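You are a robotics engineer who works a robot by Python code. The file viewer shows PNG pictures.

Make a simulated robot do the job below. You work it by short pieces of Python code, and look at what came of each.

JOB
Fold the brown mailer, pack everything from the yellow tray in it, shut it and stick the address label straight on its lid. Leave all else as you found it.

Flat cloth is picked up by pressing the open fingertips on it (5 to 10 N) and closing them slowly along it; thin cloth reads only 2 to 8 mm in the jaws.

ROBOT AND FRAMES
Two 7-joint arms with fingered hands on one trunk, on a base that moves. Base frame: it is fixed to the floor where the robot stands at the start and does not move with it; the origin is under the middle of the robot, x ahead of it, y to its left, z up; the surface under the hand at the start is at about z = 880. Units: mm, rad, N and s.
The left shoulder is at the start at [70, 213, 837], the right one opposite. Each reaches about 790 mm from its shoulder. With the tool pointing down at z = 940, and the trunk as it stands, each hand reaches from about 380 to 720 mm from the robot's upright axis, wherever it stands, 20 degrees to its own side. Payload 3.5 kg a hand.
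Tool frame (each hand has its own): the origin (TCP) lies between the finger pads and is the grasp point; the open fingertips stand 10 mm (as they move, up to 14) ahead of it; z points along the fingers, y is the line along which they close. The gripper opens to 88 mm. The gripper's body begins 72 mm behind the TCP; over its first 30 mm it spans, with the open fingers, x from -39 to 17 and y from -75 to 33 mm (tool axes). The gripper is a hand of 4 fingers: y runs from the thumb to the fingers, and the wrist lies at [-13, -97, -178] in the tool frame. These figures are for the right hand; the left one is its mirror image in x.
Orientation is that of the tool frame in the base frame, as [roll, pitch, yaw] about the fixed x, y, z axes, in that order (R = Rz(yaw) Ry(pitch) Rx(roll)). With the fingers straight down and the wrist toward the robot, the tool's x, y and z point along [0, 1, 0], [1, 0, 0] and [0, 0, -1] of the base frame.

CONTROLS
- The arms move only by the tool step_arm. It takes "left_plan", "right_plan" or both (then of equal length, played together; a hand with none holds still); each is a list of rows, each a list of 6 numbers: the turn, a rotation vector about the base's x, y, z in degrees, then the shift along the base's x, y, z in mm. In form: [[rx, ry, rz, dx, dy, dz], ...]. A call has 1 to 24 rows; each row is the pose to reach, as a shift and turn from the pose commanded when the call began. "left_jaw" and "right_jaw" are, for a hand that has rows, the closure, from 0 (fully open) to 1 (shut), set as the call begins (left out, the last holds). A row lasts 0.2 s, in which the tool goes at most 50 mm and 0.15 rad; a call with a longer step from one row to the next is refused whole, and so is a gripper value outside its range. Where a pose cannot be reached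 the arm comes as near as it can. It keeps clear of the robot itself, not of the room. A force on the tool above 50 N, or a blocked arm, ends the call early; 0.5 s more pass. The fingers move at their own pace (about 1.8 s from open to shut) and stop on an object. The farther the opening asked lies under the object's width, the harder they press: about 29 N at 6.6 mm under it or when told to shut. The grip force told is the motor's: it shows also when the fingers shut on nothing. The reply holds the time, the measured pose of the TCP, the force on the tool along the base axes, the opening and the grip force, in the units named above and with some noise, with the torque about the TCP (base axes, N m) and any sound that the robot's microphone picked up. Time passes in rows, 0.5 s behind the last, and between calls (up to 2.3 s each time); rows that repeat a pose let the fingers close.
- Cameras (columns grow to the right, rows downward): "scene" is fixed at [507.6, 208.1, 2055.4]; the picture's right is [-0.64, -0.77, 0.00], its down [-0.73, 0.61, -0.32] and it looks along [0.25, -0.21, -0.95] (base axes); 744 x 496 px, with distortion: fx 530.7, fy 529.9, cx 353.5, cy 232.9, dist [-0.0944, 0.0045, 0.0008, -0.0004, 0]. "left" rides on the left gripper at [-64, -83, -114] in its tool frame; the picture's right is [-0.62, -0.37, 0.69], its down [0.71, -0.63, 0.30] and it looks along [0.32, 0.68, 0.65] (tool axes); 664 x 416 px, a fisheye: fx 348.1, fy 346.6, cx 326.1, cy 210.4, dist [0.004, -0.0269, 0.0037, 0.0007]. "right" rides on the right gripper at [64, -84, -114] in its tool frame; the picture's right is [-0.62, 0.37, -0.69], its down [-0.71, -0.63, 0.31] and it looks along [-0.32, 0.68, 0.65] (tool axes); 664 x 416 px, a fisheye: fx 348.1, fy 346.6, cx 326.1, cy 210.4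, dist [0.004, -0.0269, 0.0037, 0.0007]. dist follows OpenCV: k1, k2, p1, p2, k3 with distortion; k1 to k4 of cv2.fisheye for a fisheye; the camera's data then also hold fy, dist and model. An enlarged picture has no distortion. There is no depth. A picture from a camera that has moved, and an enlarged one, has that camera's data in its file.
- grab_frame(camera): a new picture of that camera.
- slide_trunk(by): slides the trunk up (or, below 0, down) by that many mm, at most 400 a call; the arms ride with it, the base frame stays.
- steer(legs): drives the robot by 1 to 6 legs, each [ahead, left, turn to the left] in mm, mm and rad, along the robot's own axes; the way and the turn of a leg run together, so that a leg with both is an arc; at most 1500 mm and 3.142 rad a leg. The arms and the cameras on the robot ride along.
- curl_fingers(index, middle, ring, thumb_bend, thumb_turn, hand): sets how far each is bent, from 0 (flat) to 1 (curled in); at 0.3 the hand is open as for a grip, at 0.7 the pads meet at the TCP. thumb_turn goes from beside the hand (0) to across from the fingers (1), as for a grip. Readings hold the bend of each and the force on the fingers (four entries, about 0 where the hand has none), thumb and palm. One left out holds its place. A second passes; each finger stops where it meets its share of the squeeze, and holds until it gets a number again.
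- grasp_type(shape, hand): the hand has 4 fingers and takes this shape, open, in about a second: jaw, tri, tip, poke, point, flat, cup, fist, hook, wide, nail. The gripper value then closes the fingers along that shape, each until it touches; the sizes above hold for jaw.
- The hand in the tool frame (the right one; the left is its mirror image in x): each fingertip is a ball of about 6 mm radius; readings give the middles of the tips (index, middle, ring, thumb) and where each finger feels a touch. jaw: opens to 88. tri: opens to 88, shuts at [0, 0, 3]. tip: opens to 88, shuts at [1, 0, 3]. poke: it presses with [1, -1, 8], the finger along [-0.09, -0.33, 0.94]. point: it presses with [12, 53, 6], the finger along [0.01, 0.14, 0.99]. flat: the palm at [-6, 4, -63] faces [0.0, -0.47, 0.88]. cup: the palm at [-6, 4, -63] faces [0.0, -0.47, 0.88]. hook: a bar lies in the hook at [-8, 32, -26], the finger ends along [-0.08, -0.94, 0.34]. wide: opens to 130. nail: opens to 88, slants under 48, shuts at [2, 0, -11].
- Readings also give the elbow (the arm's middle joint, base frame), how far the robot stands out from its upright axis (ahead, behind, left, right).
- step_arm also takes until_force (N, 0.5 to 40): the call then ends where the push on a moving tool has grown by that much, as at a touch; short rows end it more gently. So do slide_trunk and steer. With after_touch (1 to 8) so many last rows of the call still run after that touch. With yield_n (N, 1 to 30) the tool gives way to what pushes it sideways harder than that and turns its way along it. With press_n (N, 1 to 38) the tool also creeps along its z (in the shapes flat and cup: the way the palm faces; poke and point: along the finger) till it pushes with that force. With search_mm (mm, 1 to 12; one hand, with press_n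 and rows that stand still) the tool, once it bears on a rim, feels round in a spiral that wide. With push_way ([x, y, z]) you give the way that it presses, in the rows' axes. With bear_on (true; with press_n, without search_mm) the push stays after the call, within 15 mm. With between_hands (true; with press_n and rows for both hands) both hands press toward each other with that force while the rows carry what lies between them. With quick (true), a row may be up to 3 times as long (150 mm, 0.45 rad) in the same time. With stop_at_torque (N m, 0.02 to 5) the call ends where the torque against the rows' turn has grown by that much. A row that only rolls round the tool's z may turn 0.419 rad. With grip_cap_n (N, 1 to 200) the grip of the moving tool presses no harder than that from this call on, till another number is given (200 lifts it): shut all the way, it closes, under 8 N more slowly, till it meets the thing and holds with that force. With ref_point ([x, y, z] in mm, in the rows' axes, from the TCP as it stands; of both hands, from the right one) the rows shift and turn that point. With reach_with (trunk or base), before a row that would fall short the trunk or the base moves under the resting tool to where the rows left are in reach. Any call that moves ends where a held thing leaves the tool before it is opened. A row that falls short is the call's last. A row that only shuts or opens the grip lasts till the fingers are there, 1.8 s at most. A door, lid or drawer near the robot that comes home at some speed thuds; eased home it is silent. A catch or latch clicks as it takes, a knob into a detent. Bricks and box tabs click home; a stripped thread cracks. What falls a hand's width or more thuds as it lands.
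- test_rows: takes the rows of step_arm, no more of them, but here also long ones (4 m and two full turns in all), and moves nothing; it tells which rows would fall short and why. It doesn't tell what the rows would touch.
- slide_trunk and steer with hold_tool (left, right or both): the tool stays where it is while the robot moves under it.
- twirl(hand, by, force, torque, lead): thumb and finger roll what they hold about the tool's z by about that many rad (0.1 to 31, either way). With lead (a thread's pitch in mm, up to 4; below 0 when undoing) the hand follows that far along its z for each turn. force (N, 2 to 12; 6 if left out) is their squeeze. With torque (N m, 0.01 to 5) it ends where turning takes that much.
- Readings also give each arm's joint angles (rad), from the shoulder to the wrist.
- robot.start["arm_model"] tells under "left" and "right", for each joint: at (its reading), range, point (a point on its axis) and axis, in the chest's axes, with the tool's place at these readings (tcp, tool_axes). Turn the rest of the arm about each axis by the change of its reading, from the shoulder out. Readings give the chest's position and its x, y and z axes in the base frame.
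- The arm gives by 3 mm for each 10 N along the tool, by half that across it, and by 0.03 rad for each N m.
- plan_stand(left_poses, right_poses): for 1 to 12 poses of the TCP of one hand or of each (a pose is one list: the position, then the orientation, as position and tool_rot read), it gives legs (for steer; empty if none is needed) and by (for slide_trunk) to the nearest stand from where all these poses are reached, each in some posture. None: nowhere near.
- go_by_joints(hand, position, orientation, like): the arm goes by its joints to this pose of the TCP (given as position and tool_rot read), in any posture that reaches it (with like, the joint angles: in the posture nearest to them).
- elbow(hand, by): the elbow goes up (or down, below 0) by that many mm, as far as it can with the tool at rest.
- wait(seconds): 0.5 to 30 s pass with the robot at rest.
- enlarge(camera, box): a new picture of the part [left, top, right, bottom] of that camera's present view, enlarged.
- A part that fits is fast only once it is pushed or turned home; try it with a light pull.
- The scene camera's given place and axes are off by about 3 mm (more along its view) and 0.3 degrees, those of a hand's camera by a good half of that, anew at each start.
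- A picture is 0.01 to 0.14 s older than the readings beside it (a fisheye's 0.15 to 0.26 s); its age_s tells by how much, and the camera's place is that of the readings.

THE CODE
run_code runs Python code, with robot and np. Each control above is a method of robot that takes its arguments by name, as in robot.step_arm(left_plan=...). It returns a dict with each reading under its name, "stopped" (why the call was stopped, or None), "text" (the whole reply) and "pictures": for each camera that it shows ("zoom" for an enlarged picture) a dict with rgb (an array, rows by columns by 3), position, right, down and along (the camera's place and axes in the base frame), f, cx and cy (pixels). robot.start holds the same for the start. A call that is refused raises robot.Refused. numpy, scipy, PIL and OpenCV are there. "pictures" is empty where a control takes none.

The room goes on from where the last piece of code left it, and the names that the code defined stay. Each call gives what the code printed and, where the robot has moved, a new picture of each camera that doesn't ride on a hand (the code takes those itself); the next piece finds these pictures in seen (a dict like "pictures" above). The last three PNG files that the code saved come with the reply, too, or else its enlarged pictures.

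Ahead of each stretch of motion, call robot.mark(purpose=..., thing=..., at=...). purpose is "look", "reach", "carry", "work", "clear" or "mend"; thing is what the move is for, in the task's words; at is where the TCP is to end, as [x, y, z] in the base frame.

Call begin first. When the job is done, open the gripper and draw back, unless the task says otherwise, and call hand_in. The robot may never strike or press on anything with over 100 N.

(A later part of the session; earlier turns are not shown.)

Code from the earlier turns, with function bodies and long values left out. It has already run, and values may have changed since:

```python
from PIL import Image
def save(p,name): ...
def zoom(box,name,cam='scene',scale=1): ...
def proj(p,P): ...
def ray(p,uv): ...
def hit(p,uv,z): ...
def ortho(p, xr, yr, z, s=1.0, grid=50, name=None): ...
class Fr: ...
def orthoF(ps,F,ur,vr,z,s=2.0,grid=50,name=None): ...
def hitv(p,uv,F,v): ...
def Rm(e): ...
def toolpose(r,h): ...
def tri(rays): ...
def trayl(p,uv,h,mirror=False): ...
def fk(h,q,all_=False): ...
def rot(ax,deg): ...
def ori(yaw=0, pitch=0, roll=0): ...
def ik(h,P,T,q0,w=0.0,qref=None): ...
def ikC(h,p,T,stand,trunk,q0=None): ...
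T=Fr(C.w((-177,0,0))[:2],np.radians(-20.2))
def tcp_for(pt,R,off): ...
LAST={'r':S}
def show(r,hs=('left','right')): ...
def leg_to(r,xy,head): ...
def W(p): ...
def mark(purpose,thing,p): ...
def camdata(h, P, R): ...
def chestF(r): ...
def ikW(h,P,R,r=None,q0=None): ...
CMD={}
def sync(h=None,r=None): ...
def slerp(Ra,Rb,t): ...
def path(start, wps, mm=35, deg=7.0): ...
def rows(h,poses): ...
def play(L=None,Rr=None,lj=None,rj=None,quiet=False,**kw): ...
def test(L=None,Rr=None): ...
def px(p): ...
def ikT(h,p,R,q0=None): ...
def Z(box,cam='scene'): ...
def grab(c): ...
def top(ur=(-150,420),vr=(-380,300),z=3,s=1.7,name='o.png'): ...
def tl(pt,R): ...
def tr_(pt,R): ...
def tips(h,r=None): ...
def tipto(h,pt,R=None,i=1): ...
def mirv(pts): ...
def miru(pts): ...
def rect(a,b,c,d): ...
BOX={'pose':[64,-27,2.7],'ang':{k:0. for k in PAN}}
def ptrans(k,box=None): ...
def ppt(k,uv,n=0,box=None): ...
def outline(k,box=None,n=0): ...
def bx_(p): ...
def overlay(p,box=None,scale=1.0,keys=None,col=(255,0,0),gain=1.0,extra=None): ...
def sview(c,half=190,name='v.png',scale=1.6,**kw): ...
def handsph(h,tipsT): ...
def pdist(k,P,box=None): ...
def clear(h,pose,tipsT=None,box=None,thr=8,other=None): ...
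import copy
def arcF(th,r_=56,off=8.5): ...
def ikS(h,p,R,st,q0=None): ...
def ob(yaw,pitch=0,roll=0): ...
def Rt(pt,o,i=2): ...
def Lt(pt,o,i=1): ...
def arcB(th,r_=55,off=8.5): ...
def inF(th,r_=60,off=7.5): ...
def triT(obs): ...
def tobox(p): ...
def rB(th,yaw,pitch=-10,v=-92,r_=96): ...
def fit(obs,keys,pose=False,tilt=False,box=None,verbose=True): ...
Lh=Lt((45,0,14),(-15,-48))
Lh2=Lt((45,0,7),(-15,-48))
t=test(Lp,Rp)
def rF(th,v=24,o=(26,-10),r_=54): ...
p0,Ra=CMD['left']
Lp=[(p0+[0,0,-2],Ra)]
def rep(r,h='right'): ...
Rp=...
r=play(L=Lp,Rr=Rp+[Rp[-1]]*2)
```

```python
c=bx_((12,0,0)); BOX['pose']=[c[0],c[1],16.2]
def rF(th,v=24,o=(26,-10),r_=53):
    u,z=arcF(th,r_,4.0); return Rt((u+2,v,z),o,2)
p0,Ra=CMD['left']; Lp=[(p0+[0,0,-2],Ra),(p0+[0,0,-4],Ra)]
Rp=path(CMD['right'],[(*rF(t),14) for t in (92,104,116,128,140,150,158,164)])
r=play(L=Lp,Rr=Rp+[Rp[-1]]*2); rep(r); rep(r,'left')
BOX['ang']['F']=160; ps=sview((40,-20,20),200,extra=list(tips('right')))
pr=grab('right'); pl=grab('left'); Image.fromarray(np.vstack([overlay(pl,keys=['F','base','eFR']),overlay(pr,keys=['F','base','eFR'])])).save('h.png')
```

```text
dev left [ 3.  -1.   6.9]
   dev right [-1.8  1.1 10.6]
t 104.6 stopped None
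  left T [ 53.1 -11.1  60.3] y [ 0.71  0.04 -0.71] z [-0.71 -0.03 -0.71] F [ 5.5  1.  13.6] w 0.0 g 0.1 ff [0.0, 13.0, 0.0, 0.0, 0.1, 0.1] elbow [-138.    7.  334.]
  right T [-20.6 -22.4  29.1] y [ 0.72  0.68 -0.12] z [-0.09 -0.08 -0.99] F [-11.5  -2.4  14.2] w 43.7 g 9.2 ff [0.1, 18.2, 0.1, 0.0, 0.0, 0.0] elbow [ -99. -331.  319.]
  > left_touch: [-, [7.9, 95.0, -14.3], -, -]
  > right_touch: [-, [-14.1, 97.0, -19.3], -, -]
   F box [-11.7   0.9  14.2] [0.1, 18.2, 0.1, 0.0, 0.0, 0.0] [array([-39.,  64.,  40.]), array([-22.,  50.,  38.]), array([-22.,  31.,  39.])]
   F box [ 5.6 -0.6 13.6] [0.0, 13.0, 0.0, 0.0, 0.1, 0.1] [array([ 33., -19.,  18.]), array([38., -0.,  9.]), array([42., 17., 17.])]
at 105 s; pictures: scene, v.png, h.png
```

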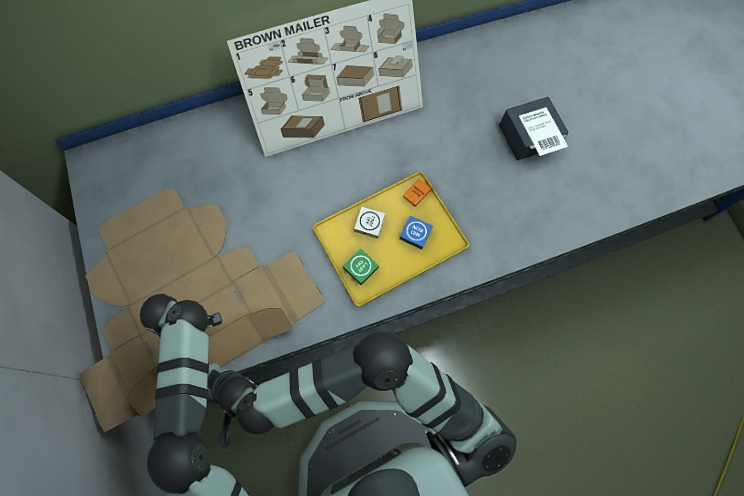

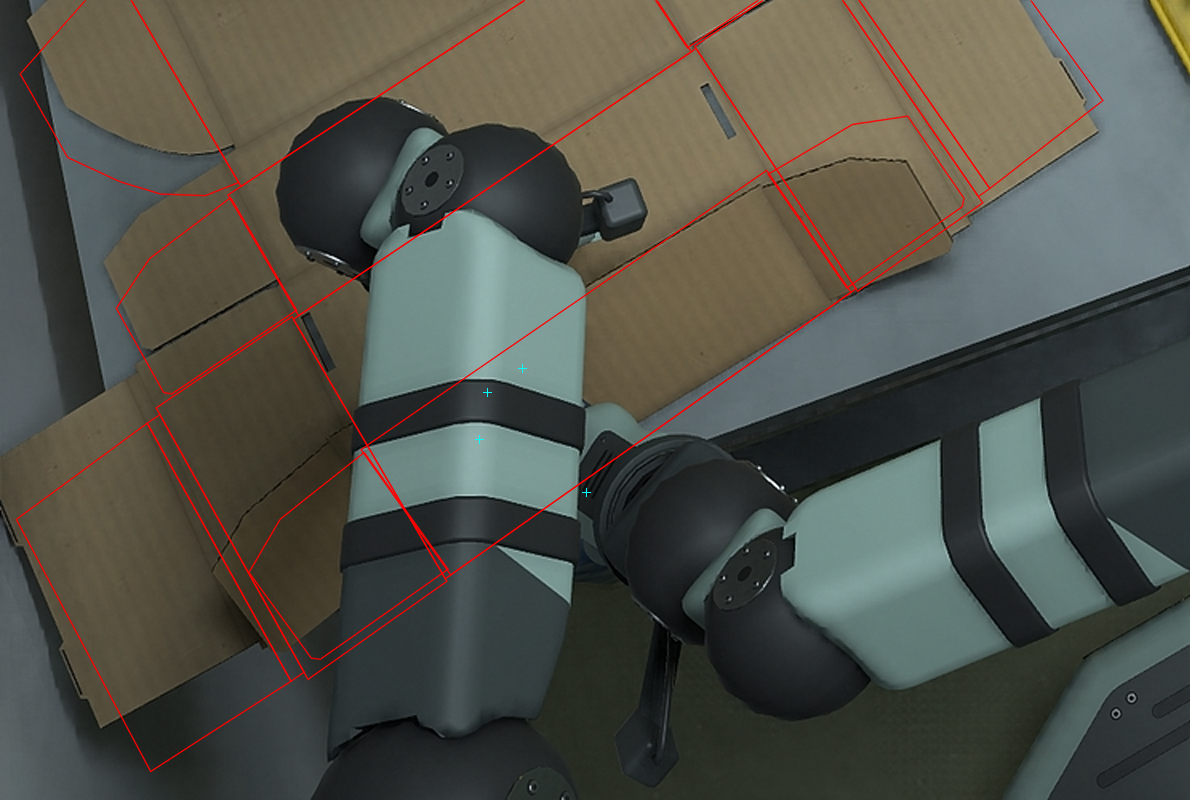

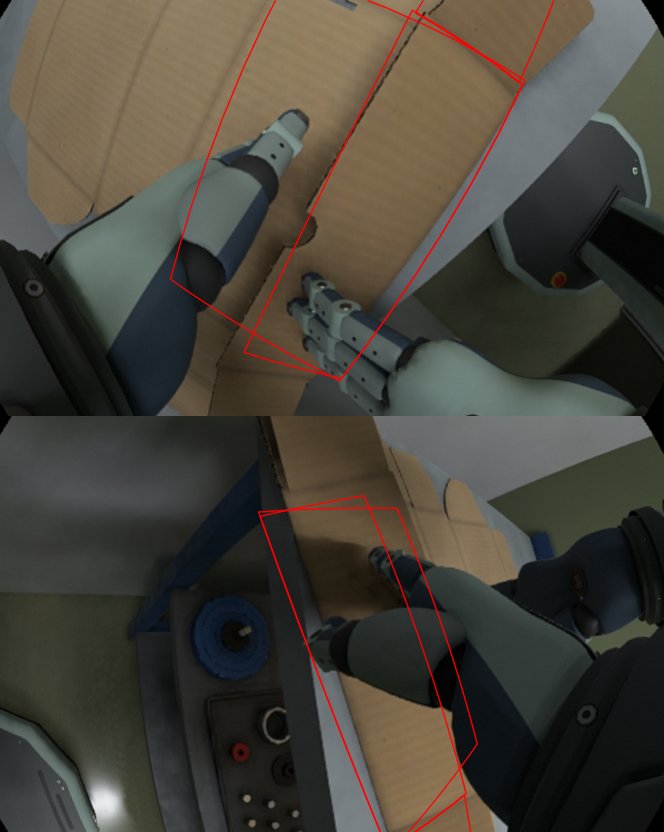

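```python
k=1.6; bb=copy.deepcopy(BOX)
fit([(ps,'iR',(-70.5,-274.5),np.array((1098,131))/k),(ps,'iL',(-70.5,274.5),np.array((100,727))/k),(ps,'base',(76.5,116),np.array((276,283))/k),(ps,'base',(76.5,-116),np.array((691,45))/k),(ps,'B',(151.5,115.5),np.array((226,157))/k),
 (ps,'F',(-151.5,-115.5),np.array((760,189))/k),(ps,'eFR',(-133.5,-188),np.array((906,162))/k),(ps,'eFR',(-146,-163),np.array((851,157))/k),(ps,'eFL',(-133.5,188),np.array((214,571))/k),(pl,'F',(-151.5,-11),(308,211)),(pl,'F',(-151.5,11),(284,246)),(pl,'F',(-151.5,-115.5),(421,17))],['F','eFR','eFL'],pose=True,box=bb); BOX.update(bb)
p0,Ra=CMD['right']
Rp=path((p0,Ra),[(p0+[-8,-4,18],None,10),(p0+[-35,-20,42],None,14),(p0+[-75,-60,50],None,18),(p0+[-80,-110,60],ob(40,-14),22)])
mark('clear','front wall of the mailer',Rp[-1][0])
r=play(Rr=Rp); rep(r,'left')
BOX['ang']['F']=90; ps=sview((40,-20,20),200)
pr=grab('right'); pl=grab('left'); Image.fromarray(np.vstack([overlay(pl,keys=['F','base','eFR']),overlay(pr,keys=['F','base','eFR'])])).save('h.png')
```

```text
{'F': 144.1, 'eFR': -19.9, 'eFL': -23.9} [97.  -0.9 11.6] 0 res mm [-0.5 -0.2  0.3 -1.2  3.2 -0.   0.7  2.2 -1.6 -0.3 -1.2 -2.  -0.5 -1.  -1.5  0.8 -0.9  1.  -0.4 -0.2  1.1  0.   1.6 -0.1]
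t 108.4 stopped None
  right T [ -98.  -133.4   80. ] y [ 0.6   0.76 -0.24] z [-0.16 -0.19 -0.97] F [ 0.4 -0.  -0.1] w 43.7 g 0.0 ff [0.0, 0.0, 0.0, 0.0, 0.0, 0.0] elbow [ -98. -431.  368.]
  > left_touch: [-, [6.3, 94.6, -14.8], -, -]
   F box [-1.2 -0.7 15.7] [0.0, 16.1, 0.0, 0.0, 0.0, 0.0] [array([ 25., -23.,  18.]), array([30., -5.,  8.]), array([31., 14., 17.])]
at 108 s; pictures: scene, v.png, h.png
```

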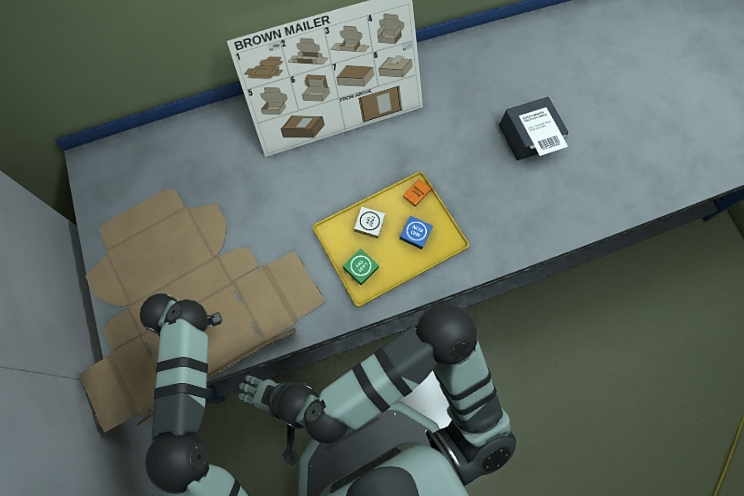

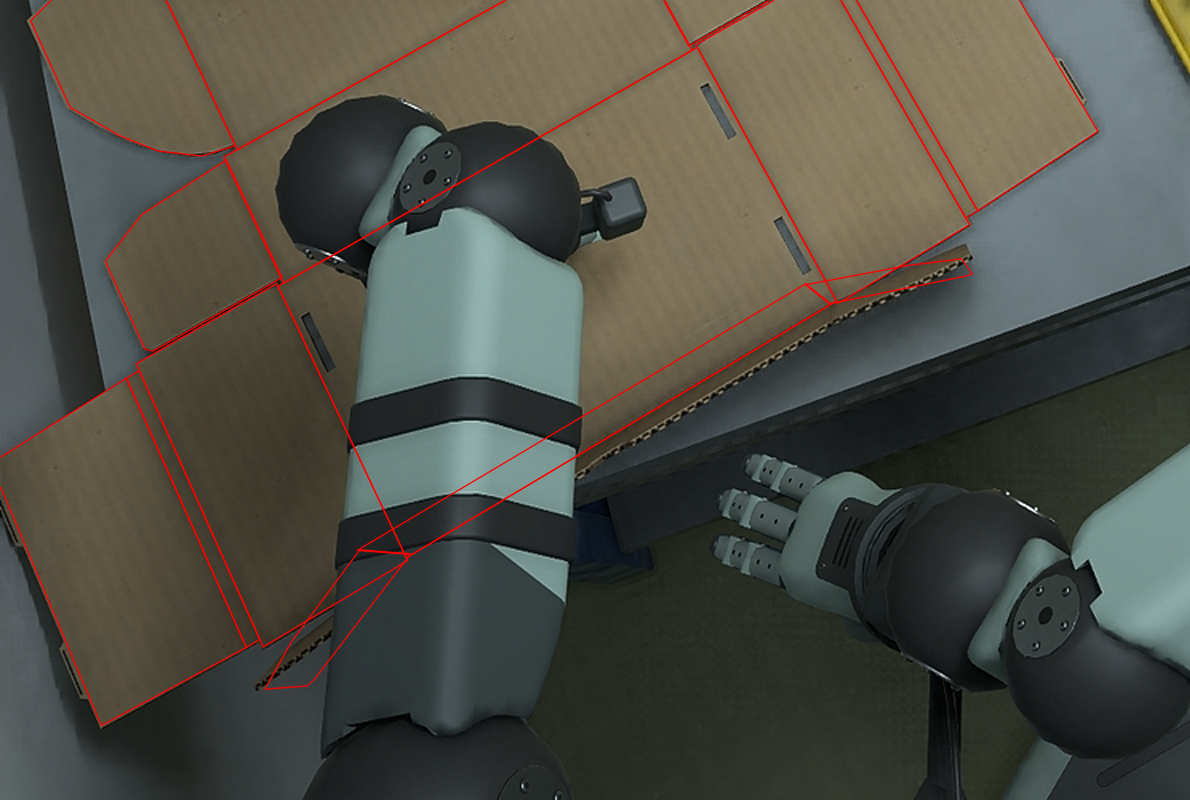

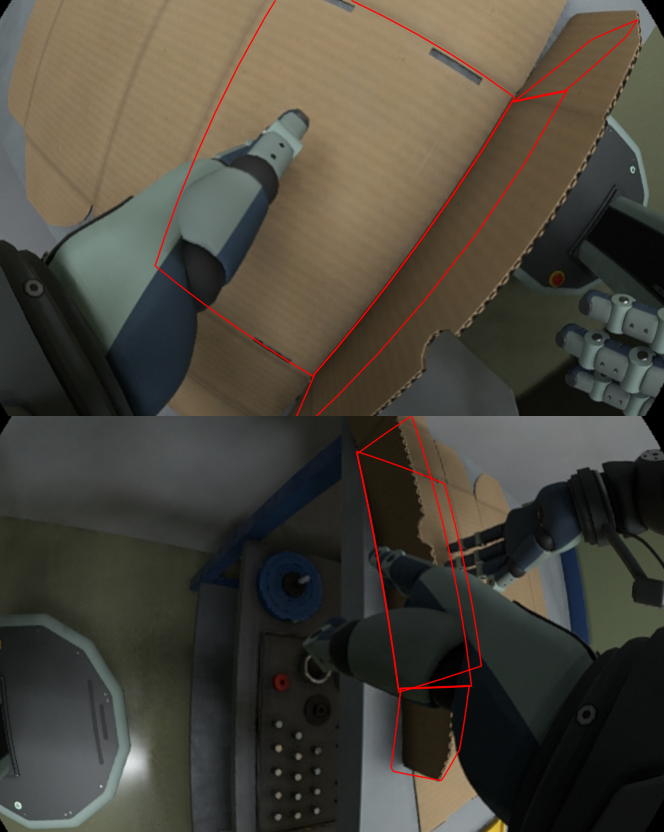

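```python
BOX['ang'].update(F=72,eFR=-5,eFL=-5)
fit([(ps,'eFR',(-133.5,-188),np.array((971,257))/k),(ps,'eFR',(-80,-187),np.array((964,246))/k),(ps,'eFL',(-133.5,188),np.array((256,688))/k),(pl,'F',(-151.5,-11),(456,332)),(pl,'F',(-151.5,11),(421,372)),(pl,'F',(-151.5,-115.5),(606,119)),(pl,'eFR',(-133.5,-188),(637,12))],['F','eFR','eFL'])
Image.fromarray(overlay(pl,scale=1.6,keys=['F','eFR','base'])).save('h.png')
```

```text
{'F': 73.5, 'eFR': -7.2, 'eFL': -8.6} [97.  -0.9 11.6] 0 res mm [-1.2 -0.7 -0.7 -0.2 -0.5  0.4 -0.4 -0.8  1.2 -4.2 -2.3  2.3 -1.8  2.7]
at 108 s; pictures: h.png
```

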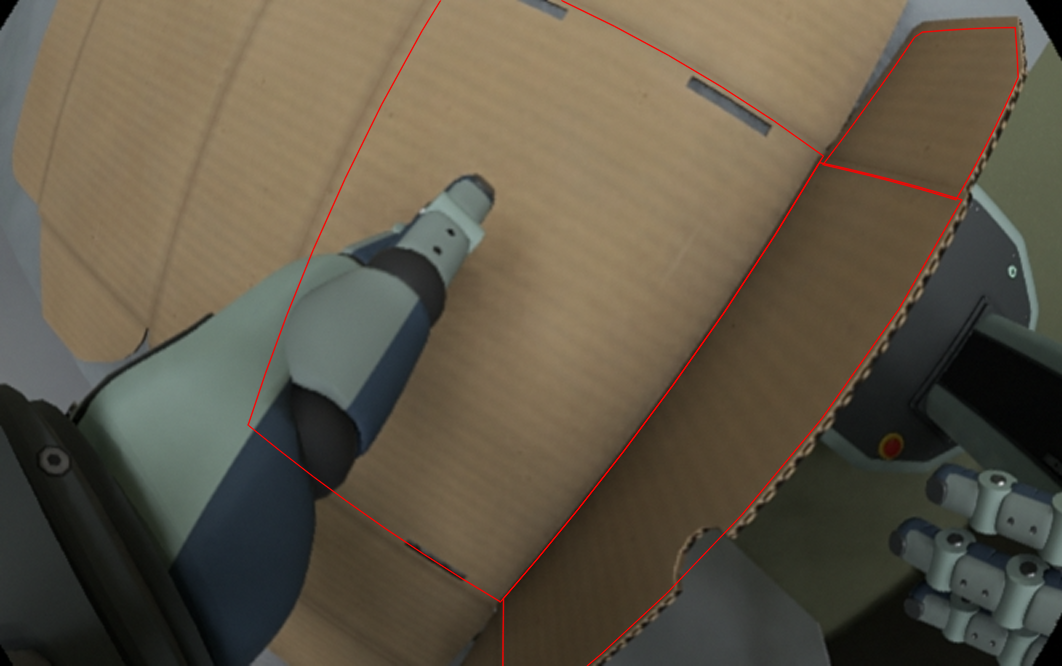

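```python
SAVE=copy.deepcopy(BOX)
JAWSHUT=[[-5,7,3],[9,7,3],[23,7,0],[0,-8,3]]; JAWOPEN=[[-4.4,48.7,2.1],[9.5,50,2.9],[22.9,50.2,.8],[.2,-49.9,.3]]
def Lg(thw,v=-80,r_=36,pitch=None,box=None,yaw=0):
    # left TCP on the front wall, wall at absolute angle thw
    a=np.radians(thw); p=bx_((-76.5-r_*np.cos(a),v,1.5+r_*np.sin(a)))
    return (p,ob(yaw,90-thw if pitch is None else pitch))
ps_=[('left',Lg(80))]
BOX['pose']=[36,-33,-6]
def rB(th,yaw,pitch,v=-92,r_=96):
    u,z=arcB(th,r_,8.5); return Rt((u,v,z),(yaw,pitch),0)
ps_+=[('left',Lg(90)),('left',Lg(108)),('left',Lg(80)),('right',Rt((150,-190,55),(85,18),0)),('right',rB(40,85,18)),('right',rB(70,85,8)),('right',rB(95,85,-8)),('right',rB(140,82,-10))]
BOX.update(copy.deepcopy(SAVE))
for st in [(-387,-266,9.4),(-420,-290,5),(-440,-266,0),(-440,-310,0)]:
    print(st)
    for h,(p,R) in ps_:
        q,e,pts=ikS(h,p,R,st); print(' ',h,p.round(),round(e,1),q,'elbow',pts[3].round(0),'j5',pts[4].round(0))
```

```text
(-387, -266, 9.4)
  left [ 32. -96.  37.] 0.0 [2.65 0.27 0.91 2.36 0.99 0.19 0.39] elbow [-215.   37.  386.] j5 [-135. -123.  253.]
  left [ -48. -105.   37.] 12.4 [ 2.23  0.65  1.6   2.47  1.43 -0.05  0.03] elbow [-185.  143.  292.] j5 [-171.  -80.  280.]
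  left [ -37. -106.   36.] 0.0 [ 2.65  0.46  0.95  2.25  0.88 -0.37 -0.1 ] elbow [-232.   88.  373.] j5 [-120.  -87.  290.]
  left [ -55. -104.   37.] 41.3 [2.24 0.64 1.59 2.47 1.43 0.02 0.04] elbow [-183.  139.  296.] j5 [-172.  -84.  279.]
  right [ 161. -310.   10.] 0.0 [ 2.02  0.9   1.07  1.69  0.4  -0.53 -1.62] elbow [ -64. -647.  215.] j5 [ 100. -499.  187.]
  right [ 177. -213.   12.] 0.0 [ 1.96  0.62  1.11  1.55  0.32 -0.44 -1.48] elbow [ -24. -575.  223.] j5 [ 121. -408.  186.]
  right [ 138. -216.   57.] 0.0 [ 2.15  0.57  1.13  1.63  0.55 -0.49 -1.37] elbow [ -40. -564.  272.] j5 [  85. -379.  260.]
  right [  96. -217.   89.] 0.0 [ 2.35  0.38  1.09  1.59  0.77 -0.66 -1.27] elbow [ -63. -514.  328.] j5 [  46. -319.  322.]
  right [  24. -210.   64.] 0.0 [ 2.32  0.44  1.26  1.9   0.87 -0.46 -1.04] elbow [ -62. -529.  322.] j5 [ -17. -311.  306.]
(-420, -290, 5)
  left [ 32. -96.  37.] 0.0 [2.65 0.41 0.78 2.31 0.97 0.22 0.25] elbow [-232.   39.  375.] j5 [-133. -121.  255.]
  left [ -48. -105.   37.] 3.7 [ 2.24  0.84  1.52  2.47  1.43 -0.   -0.09] elbow [-217.  143.  272.] j5 [-181.  -78.  276.]
  left [ -37. -106.   36.] 0.0 [ 2.67  0.55  0.82  2.19  0.91 -0.37 -0.23] elbow [-248.   77.  363.] j5 [-120.  -90.  290.]
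  left [ -55. -104.   37.] 32.5 [ 2.21  0.86  1.55  2.47  1.43  0.08 -0.12] elbow [-217.  147.  265.] j5 [-180.  -73.  274.]
  right [ 161. -310.   10.] 0.0 [ 1.95  0.63  1.06  1.43  0.29 -0.63 -1.57] elbow [ -81. -628.  220.] j5 [  95. -496.  183.]
  right [ 177. -213.   12.] 0.0 [ 1.9   0.35  1.09  1.22  0.24 -0.58 -1.44] elbow [ -53. -549.  218.] j5 [ 113. -403.  181.]
  right [ 138. -216.   57.] 0.0 [ 2.1   0.31  1.08  1.33  0.44 -0.62 -1.36] elbow [ -73. -539.  273.] j5 [  78. -376.  255.]
  right [  96. -217.   89.] 0.0 [ 2.31  0.12  0.98  1.29  0.6  -0.81 -1.26] elbow [-104. -488.  325.] j5 [  39. -317.  314.]
  right [  24. -210.   64.] 0.0 [ 2.3   0.22  1.18  1.64  0.76 -0.56 -1.11] elbow [-106. -515.  326.] j5 [ -23. -309.  303.]
(-440, -266, 0)
  left [ 32. -96.  37.] 0.0 [2.64 0.41 0.77 2.29 1.02 0.21 0.3 ] elbow [-221.   46.  373.] j5 [-134. -122.  254.]
  left [ -48. -105.   37.] 1.8 [ 2.3   0.83  1.45  2.47  1.43  0.01 -0.01] elbow [-204.  144.  282.] j5 [-183.  -78.  275.]
  left [ -37. -106.   36.] 0.0 [ 2.68  0.56  0.8   2.18  0.93 -0.37 -0.18] elbow [-238.   86.  363.] j5 [-119.  -89.  290.]
  left [ -55. -104.   37.] 30.7 [ 2.29  0.82  1.45  2.47  1.43  0.09 -0.02] elbow [-203.  144.  281.] j5 [-183.  -78.  274.]
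  right [ 161. -310.   10.] 0.0 [ 1.91  0.47  1.04  1.19  0.22 -0.78 -1.57] elbow [-108. -589.  215.] j5 [  88. -488.  179.]
  right [ 177. -213.   12.] 0.0 [ 1.85  0.19  1.06  0.97  0.18 -0.76 -1.45] elbow [ -85. -510.  207.] j5 [ 104. -396.  176.]
  right [ 138. -216.   57.] 0.0 [ 2.07  0.18  1.02  1.13  0.35 -0.77 -1.37] elbow [-106. -506.  265.] j5 [  71. -370.  249.]
  right [  96. -217.   89.] 0.0 [ 2.28  0.01  0.9   1.12  0.48 -0.94 -1.28] elbow [-136. -459.  316.] j5 [  33. -313.  308.]
  right [  24. -210.   64.] 0.0 [ 2.29  0.14  1.13  1.52  0.69 -0.64 -1.2 ] elbow [-143. -495.  325.] j5 [ -28. -305.  300.]
(-440, -310, 0)
  left [ 32. -96.  37.] 0.0 [2.66 0.6  0.73 2.31 1.05 0.26 0.13] elbow [-235.   53.  354.] j5 [-132. -119.  256.]
  left [ -48. -105.   37.] 2.8 [ 2.32  1.02  1.42  2.47  1.43 -0.   -0.2 ] elbow [-237.  139.  257.] j5 [-183.  -77.  275.]
  left [ -37. -106.   36.] 0.0 [ 2.74  0.66  0.69  2.19  0.95 -0.37 -0.32] elbow [-258.   71.  354.] j5 [-119.  -93.  291.]
  left [ -55. -104.   37.] 31.1 [ 2.25  1.07  1.49  2.47  1.43  0.07 -0.26] elbow [-241.  148.  241.] j5 [-182.  -65.  272.]
  right [ 161. -310.   10.] 0.0 [ 1.89  0.37  1.06  1.17  0.22 -0.73 -1.52] elbow [ -98. -607.  214.] j5 [  90. -492.  178.]
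  right [ 177. -213.   12.] 0.0 [ 1.83  0.07  1.05  0.87  0.17 -0.75 -1.39] elbow [ -82. -517.  201.] j5 [ 105. -398.  174.]
  right [ 138. -216.   57.] 0.0 [ 2.04  0.05  1.02  1.02  0.33 -0.77 -1.31] elbow [-102. -513.  260.] j5 [  71. -372.  247.]
  right [  96. -217.   89.] 0.0 [ 2.25 -0.12  0.88  0.99  0.43 -0.98 -1.19] elbow [-135. -464.  306.] j5 [  33. -317.  303.]
  right [  24. -210.   64.] 0.0 [ 2.29  0.01  1.12  1.4   0.65 -0.67 -1.13] elbow [-142. -498.  323.] j5 [ -29. -307.  297.]
at 108 s; pictures: none, as the robot has not moved
```

```python
def onwall(thw,v,r_): 
    a=np.radians(thw); return bx_((-76.5-r_*np.cos(a),v,1.5+r_*np.sin(a)))
p0,Ra=CMD['left']
Lp=path((p0,Ra),[(p0+[0,0,22],None,11),(onwall(76,-72,112),ob(0,6),25)])
Rp=path(CMD['right'],[(CMD['right'][0]+[10,-40,35],None,28),(*tipto('right',(40,-230,120),ori(68,-2),0),32),(*tipto('right',(160,-275,85),ori(78,14),0),30)])
for i,pp in enumerate(Rp): print(clear('right',pp,thr=10,other=('left',Lp[min(i,len(Lp)-1)])),end=' ')
for pp in Lp: print(clear('left',pp,thr=10),end=' ')
t=test(Lp,Rp)
mark('reach','front wall of the mailer',onwall(73.5,-78,36))
if 'every row' in t['text']:
    r=play(L=Lp,Rr=Rp)
    r=robot.grasp_type(shape='jaw',hand='left'); LAST['r']=r
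    pl=grab('left'); Image.fromarray(overlay(pl,scale=1.6,keys=['F','eFR','base'])).save('h.png')
    ps=sview((40,-20,20),200)
```

```text
{} {} {} {} {} {} {} {} {} {} {} {} {} {} {'base:idx': 9, 'base:mid': -1, 'base:ring': 8, 'table:mid': 2} {} {} {} {} {} {} {} {} {} every row is in reach
left fingertips at the last pose, as now bent (base frame): [[804.0, 286.0, 1019.0], [815.0, 304.0, 1015.0], [811.0, 324.0, 1018.0], [766.0, 268.0, 1033.0]]
right fingertips at the last pose, as now bent (base frame): [[806.0, 83.0, 966.0], [826.0, 79.0, 964.0], [838.0, 63.0, 965.0], [778.0, 35.0, 946.0]]
   dev right [ 2.5 -0.2 -0.5]
t 112.5 stopped None
  left T [  9.4 -92.4 111.2] y [0.97 0.2  0.11] z [ 0.1   0.02 -0.99] F [0.  0.4 0.2] w 0.0 g 0.0 ff [0.1, 0.0, 0.0, 0.0, 0.1, 0.0] elbow [-263.   79.  390.]
  right T [ 156.7 -350.2   44.7] y [0.2  0.95 0.25] z [ 0.05  0.24 -0.97] F [-0.5 -0.1  0.5] w 43.7 g 0.1 ff [0.1, 0.0, 0.0, 0.0, 0.1, 0.0] elbow [ -81. -667.  215.]
at 113 s; pictures: scene, h.png, v.png
```

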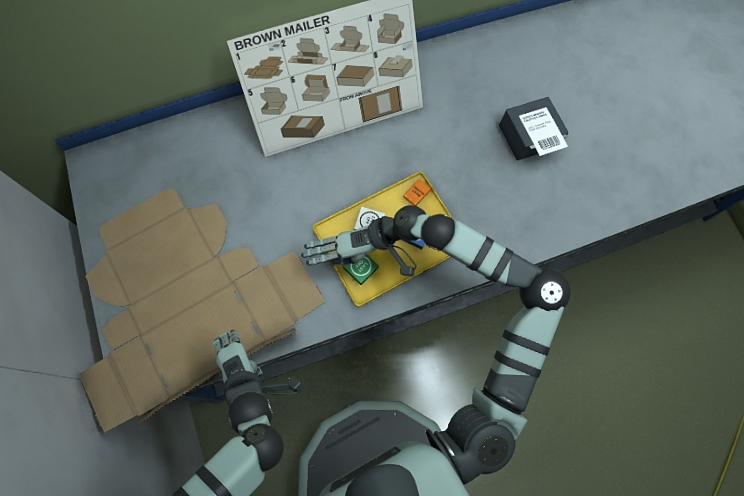

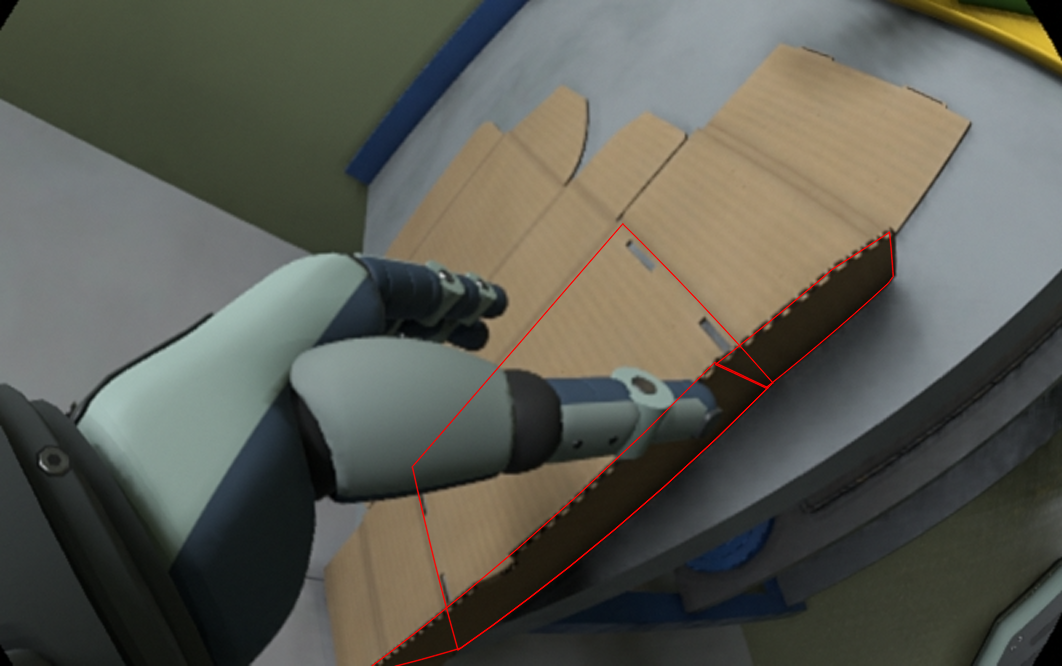

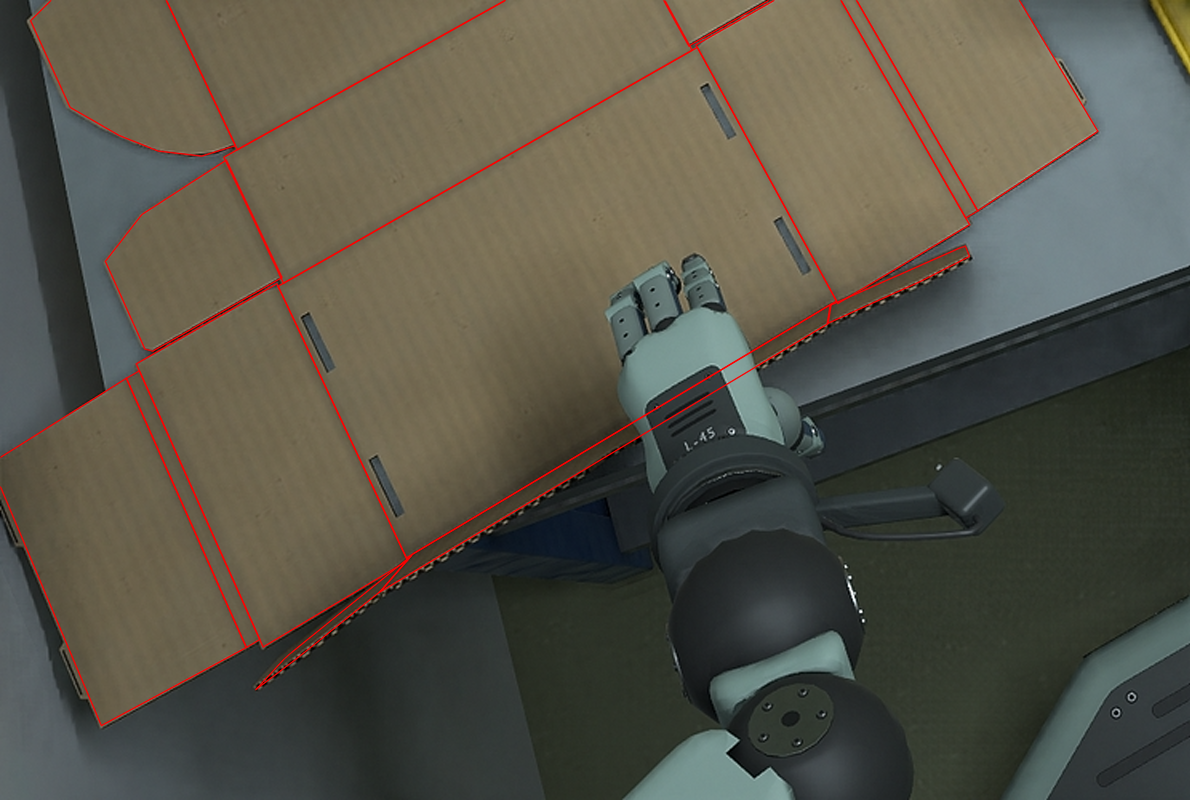

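```python
sync()
g=onwall(73.5,-80,37)
Lp=path(CMD['left'],[(onwall(74,-78,88),ob(0,8),8),(g,ob(0,8),13)])
r=play(L=Lp,lj=0.45); print(r['left_fingertips'])
r=play(L=[CMD['left']],lj=1.0,grip_cap_n=22); print(r['left_fingertips'])
pl=grab('left'); Image.fromarray(overlay(pl,scale=1.6,keys=['F','eFR','base'])).save('h.png')
```

```text
t 115.6 stopped None
  left T [ 27.7 -96.3  36. ] y [0.97 0.2  0.14] z [ 0.13  0.03 -0.99] F [ 1.   0.2 -0.5] w 48.8 g 0.0 ff [0.0, 0.1, 0.0, 0.0, 0.0, 0.0] elbow [-206.   56.  374.]
[[-4.0, 29.8, 3.3], [8.6, 30.9, 4.0], [23.0, 31.6, 0.0], [0.4, -30.9, 2.9]]
t 117.9 stopped None
  left T [ 28.2 -96.6  35.6] y [0.97 0.2  0.14] z [ 0.13  0.03 -0.99] F [0.  0.2 0.2] w 0.0 g 21.8 ff [8.6, 4.1, 3.9, 0.0, 15.9, 0.0] elbow [-204.   60.  374.]
  > left_touch: [[-5.3, -1.0, 4.1], [8.9, -1.7, 3.7], [22.9, -1.2, 2.5], [0.1, -4.1, 2.0]]
[[-6.0, 2.5, 3.0], [8.8, 2.5, 3.3], [23.2, 1.7, 0.8], [-0.1, -7.8, 1.7]]
at 118 s; pictures: scene, h.png
```

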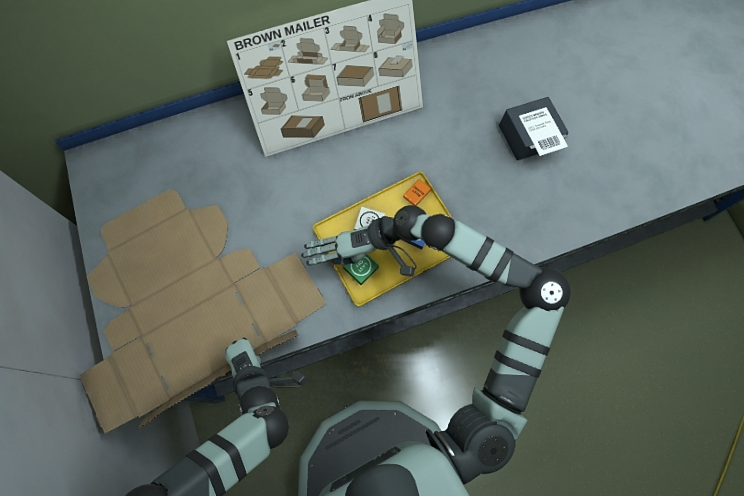

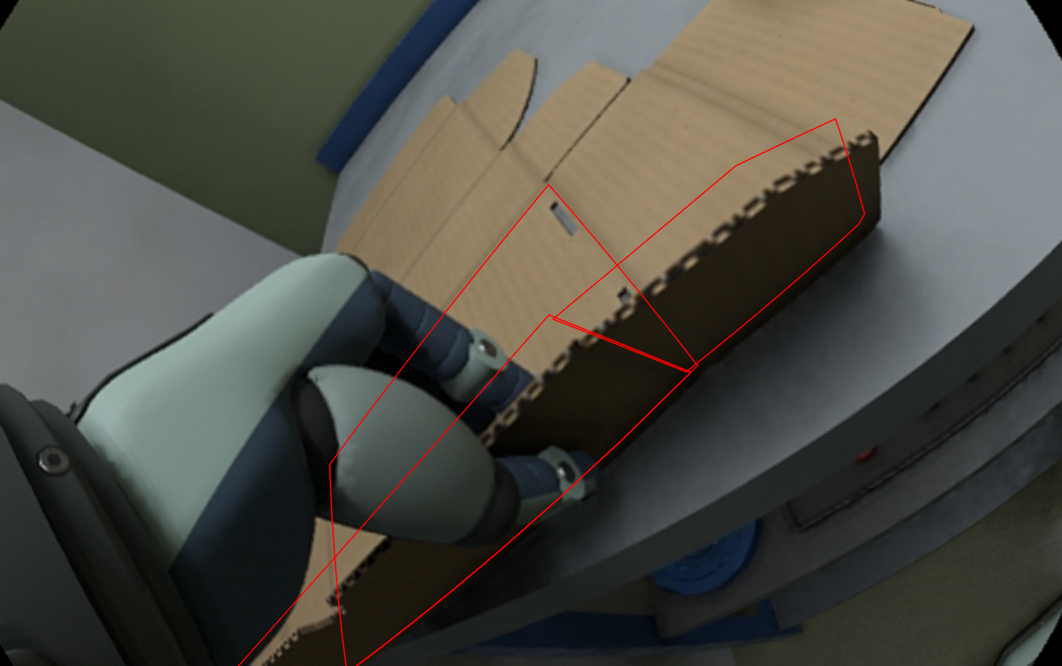

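```python
Lp=path(CMD['left'],[((-45,-108,39.5),ori(-6,-15),7)])
mark('carry','brown mailer',Lp[-1][0]); t=test(Lp)
r=play(L=Lp); print(r['left_joint angles'])
BOX['pose']=[40,-37,-6]; BOX['ang']['F']=85
pl=grab('left'); Image.fromarray(overlay(pl,scale=1.6,keys=['F','eFR','base','oR','iR'])).save('h.png')
ps=sview((70,-40,20),260)
```

```text
every row is in reach
left fingertips at the last pose, as now bent (base frame): [[670.0, 307.0, 914.0], [677.0, 320.0, 914.0], [683.0, 332.0, 916.0], [664.0, 316.0, 918.0]]
t 120.6 stopped None
  left T [ -43.2 -107.5   38.3] y [ 0.96 -0.1  -0.26] z [-0.26  0.03 -0.97] F [0.3 0.3 0.6] w 0.0 g 22.2 ff [14.5, 4.6, 0.9, 0.0, 19.9, 0.0] elbow [-232.  107.  360.]
  > left_touch: [[-5.7, 1.7, 4.4], [8.5, -1.7, 3.5], [20.4, -4.8, 0.5], [0.2, -4.2, 2.1]]
[2.613, 0.543, 1.082, 2.328, 1.004, -0.316, -0.061]
at 121 s; pictures: scene, h.png, v.png
```

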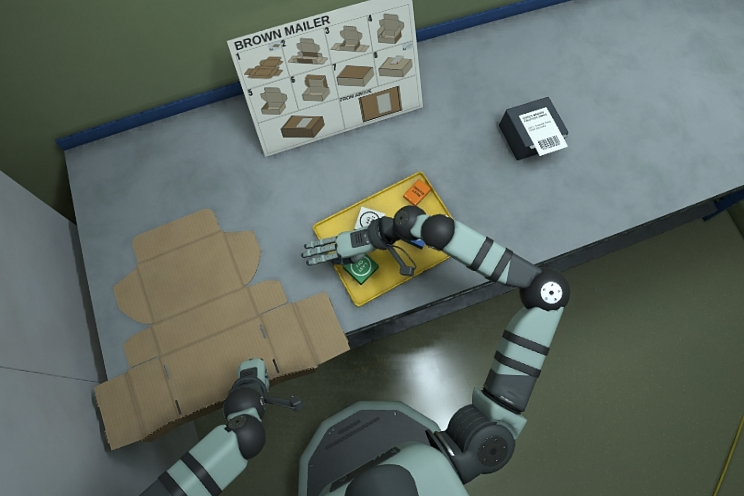

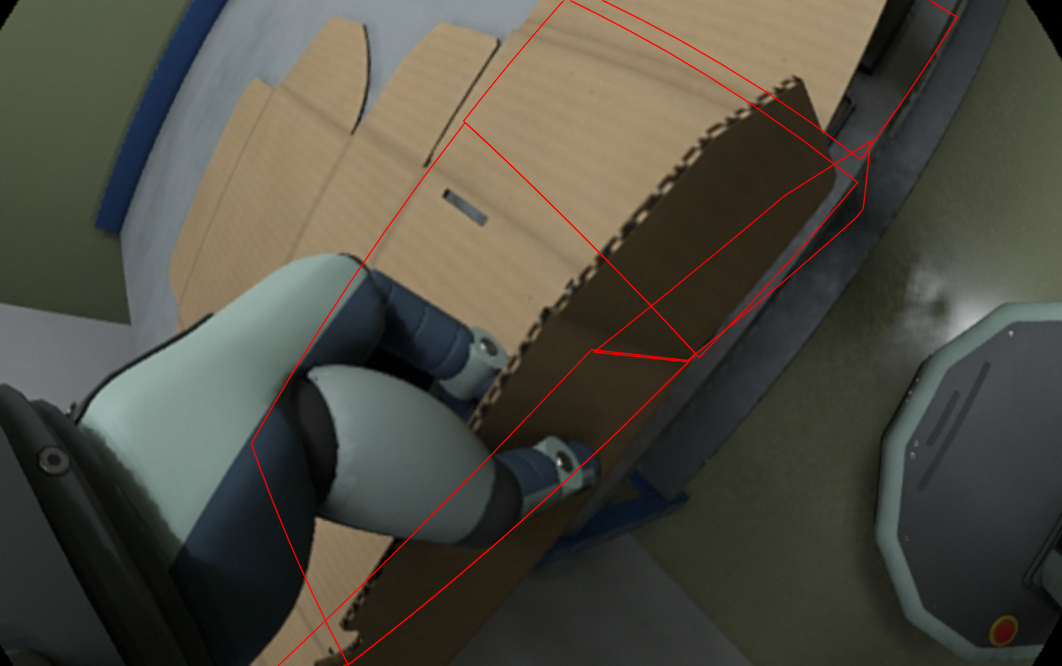

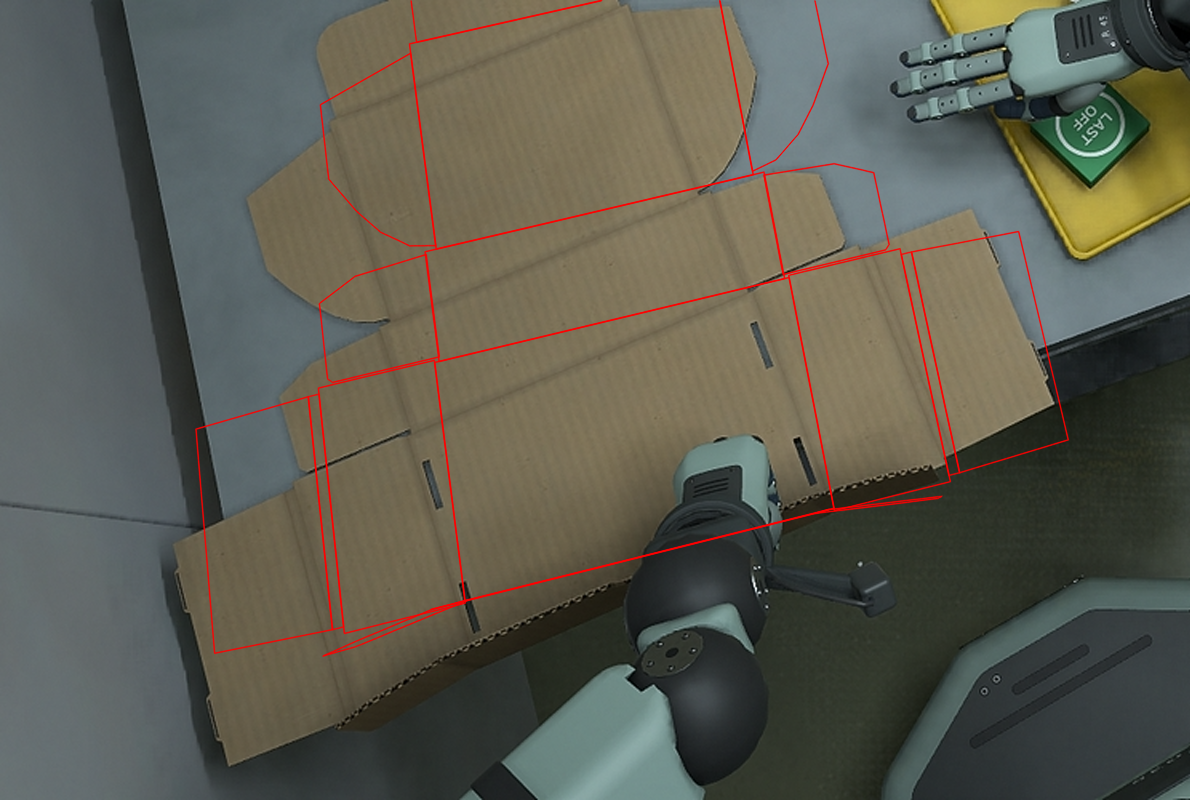

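```python
k=1.6
fit([(ps,'iR',(-70.5,-274.5),np.array((1054,406))/k),(ps,'iR',(70.5,-274.5),np.array((971,210))/k),(ps,'iL',(-70.5,274.5),np.array((229,766))/k),(ps,'iL',(70.5,274.5),np.array((174,543))/k),(ps,'base',(76.5,116),np.array((410,432))/k),(ps,'base',(76.5,-116),np.array((750,291))/k),(ps,'lid',(300.5,-108),np.array((631,6))/k),
 (ps,'eFR',(-133.5,-188),np.array((932,466))/k),(ps,'eFL',(-133.5,188),np.array((337,726))/k),(ps,'F',(-151.5,11),np.array((628,580))/k),(pl,'eFR',(-133.5,-188),np.array((799,78))/k),(pl,'F',(-151.5,-11),np.array((345,625))/k)],['F','eFR','eFL'],pose=True,tilt=True)
Image.fromarray(overlay(ps,scale=1.6)).save('v.png')
```

```text
{'F': 93.3, 'eFR': -6.6, 'eFL': -6.7} [ 18.8 -24.7   3.6] -0.6947096890376748 res mm [  0.9  -2.5   1.5  -1.3   2.1  -1.7   1.7   0.3   2.7   1.2  -0.1   1.   -0.3   0.5  -0.4  -1.    0.7  -0.3 -10.3   2.3   0.5   1.6   3.1  -0.6]
at 121 s; pictures: v.png
```

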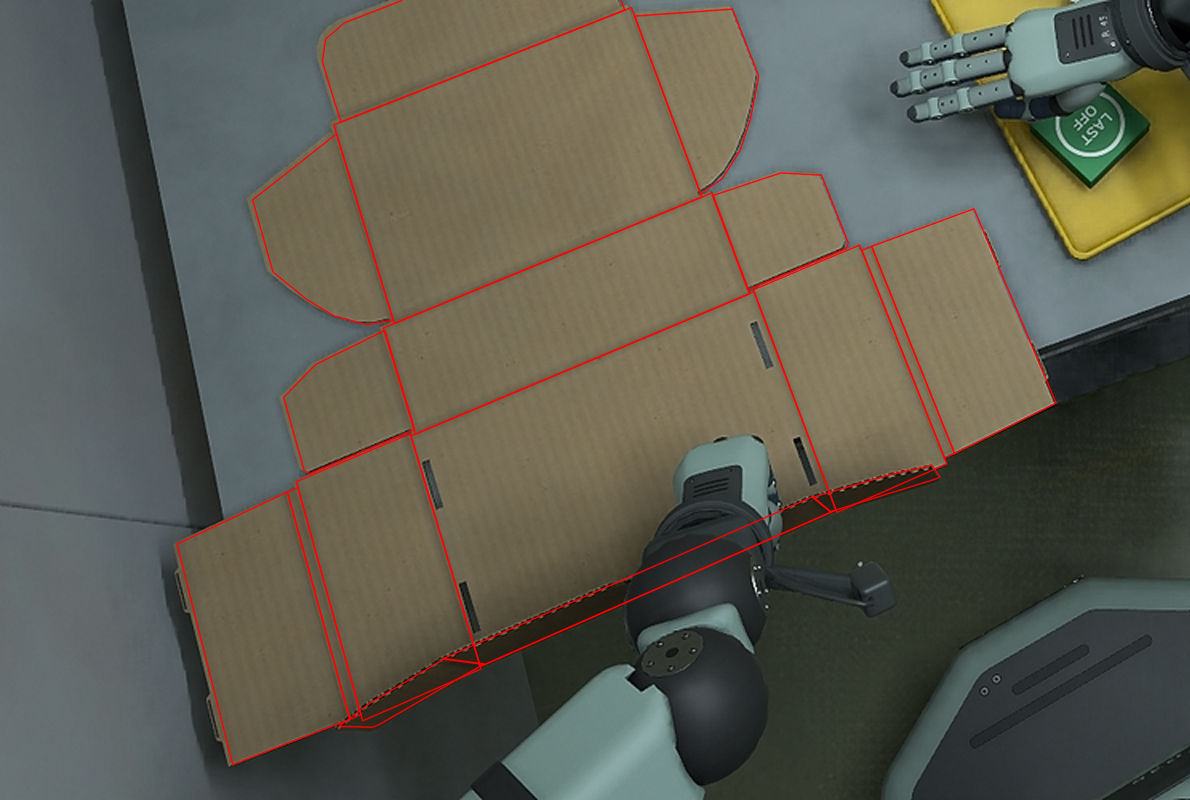

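```python
BOX['tilt']=0; BOX['ang']['F']=95
p0,Ra=CMD['left']
Lp=path((p0,Ra),[(p0+[1,0,-20],None,3)])
Rp=path(CMD['right'],[(*tipto('right',(180,-232,62),ori(86,18),0),12),(*tipto('right',(180,-215,46),ori(86,18),0),8)])
mark('work','brown mailer',Lp[-1][0]); t=test(Lp,Rp)
r=play(L=Lp+[Lp[-1]]*2,Rr=Rp); print(tips('right'))
BOX['tilt']=21; BOX['ang']['F']=114; BOX['ang']['B']=-4
pr=grab('right'); pl=grab('left'); Image.fromarray(np.vstack([overlay(pl),overlay(pr)])).save('h.png')
ps=sview((110,-60,40),260)
```

```text
every row is in reach
left fingertips at the last pose, as now bent (base frame): [[673.0, 307.0, 893.0], [677.0, 320.0, 894.0], [682.0, 332.0, 899.0], [665.0, 314.0, 898.0]]
right fingertips at the last pose, as now bent (base frame): [[843.0, 134.0, 927.0], [864.0, 133.0, 925.0], [877.0, 119.0, 926.0], [823.0, 83.0, 903.0]]
t 123.0 stopped None
  left T [ -43.2 -106.5   20.8] y [ 0.96 -0.1  -0.26] z [-0.25  0.03 -0.97] F [0.1 0.  2.9] w 0.0 g 21.8 ff [15.9, 4.7, 0.7, 0.0, 21.4, 0.0] elbow [-220.  104.  357.]
  right T [ 183.  -287.3    2. ] y [0.06 0.95 0.31] z [ 0.01  0.31 -0.95] F [-0.5 -0.9  0.6] w 43.7 g 0.2 ff [0.0, 0.0, 0.1, 0.1, 0.0, 0.0] elbow [ -34. -613.  198.]
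  > left_touch: [[-4.3, 1.6, 4.6], [8.9, -2.1, 4.3], [21.9, -4.6, 0.7], [-0.4, -4.0, 2.2]]
[[ 177.9 -215.1   47. ]
 [ 197.5 -208.7   45. ]
 [ 214.5 -217.9   46.1]
 [ 177.1 -269.8   23.7]]
at 123 s; pictures: scene, h.png, v.png
```

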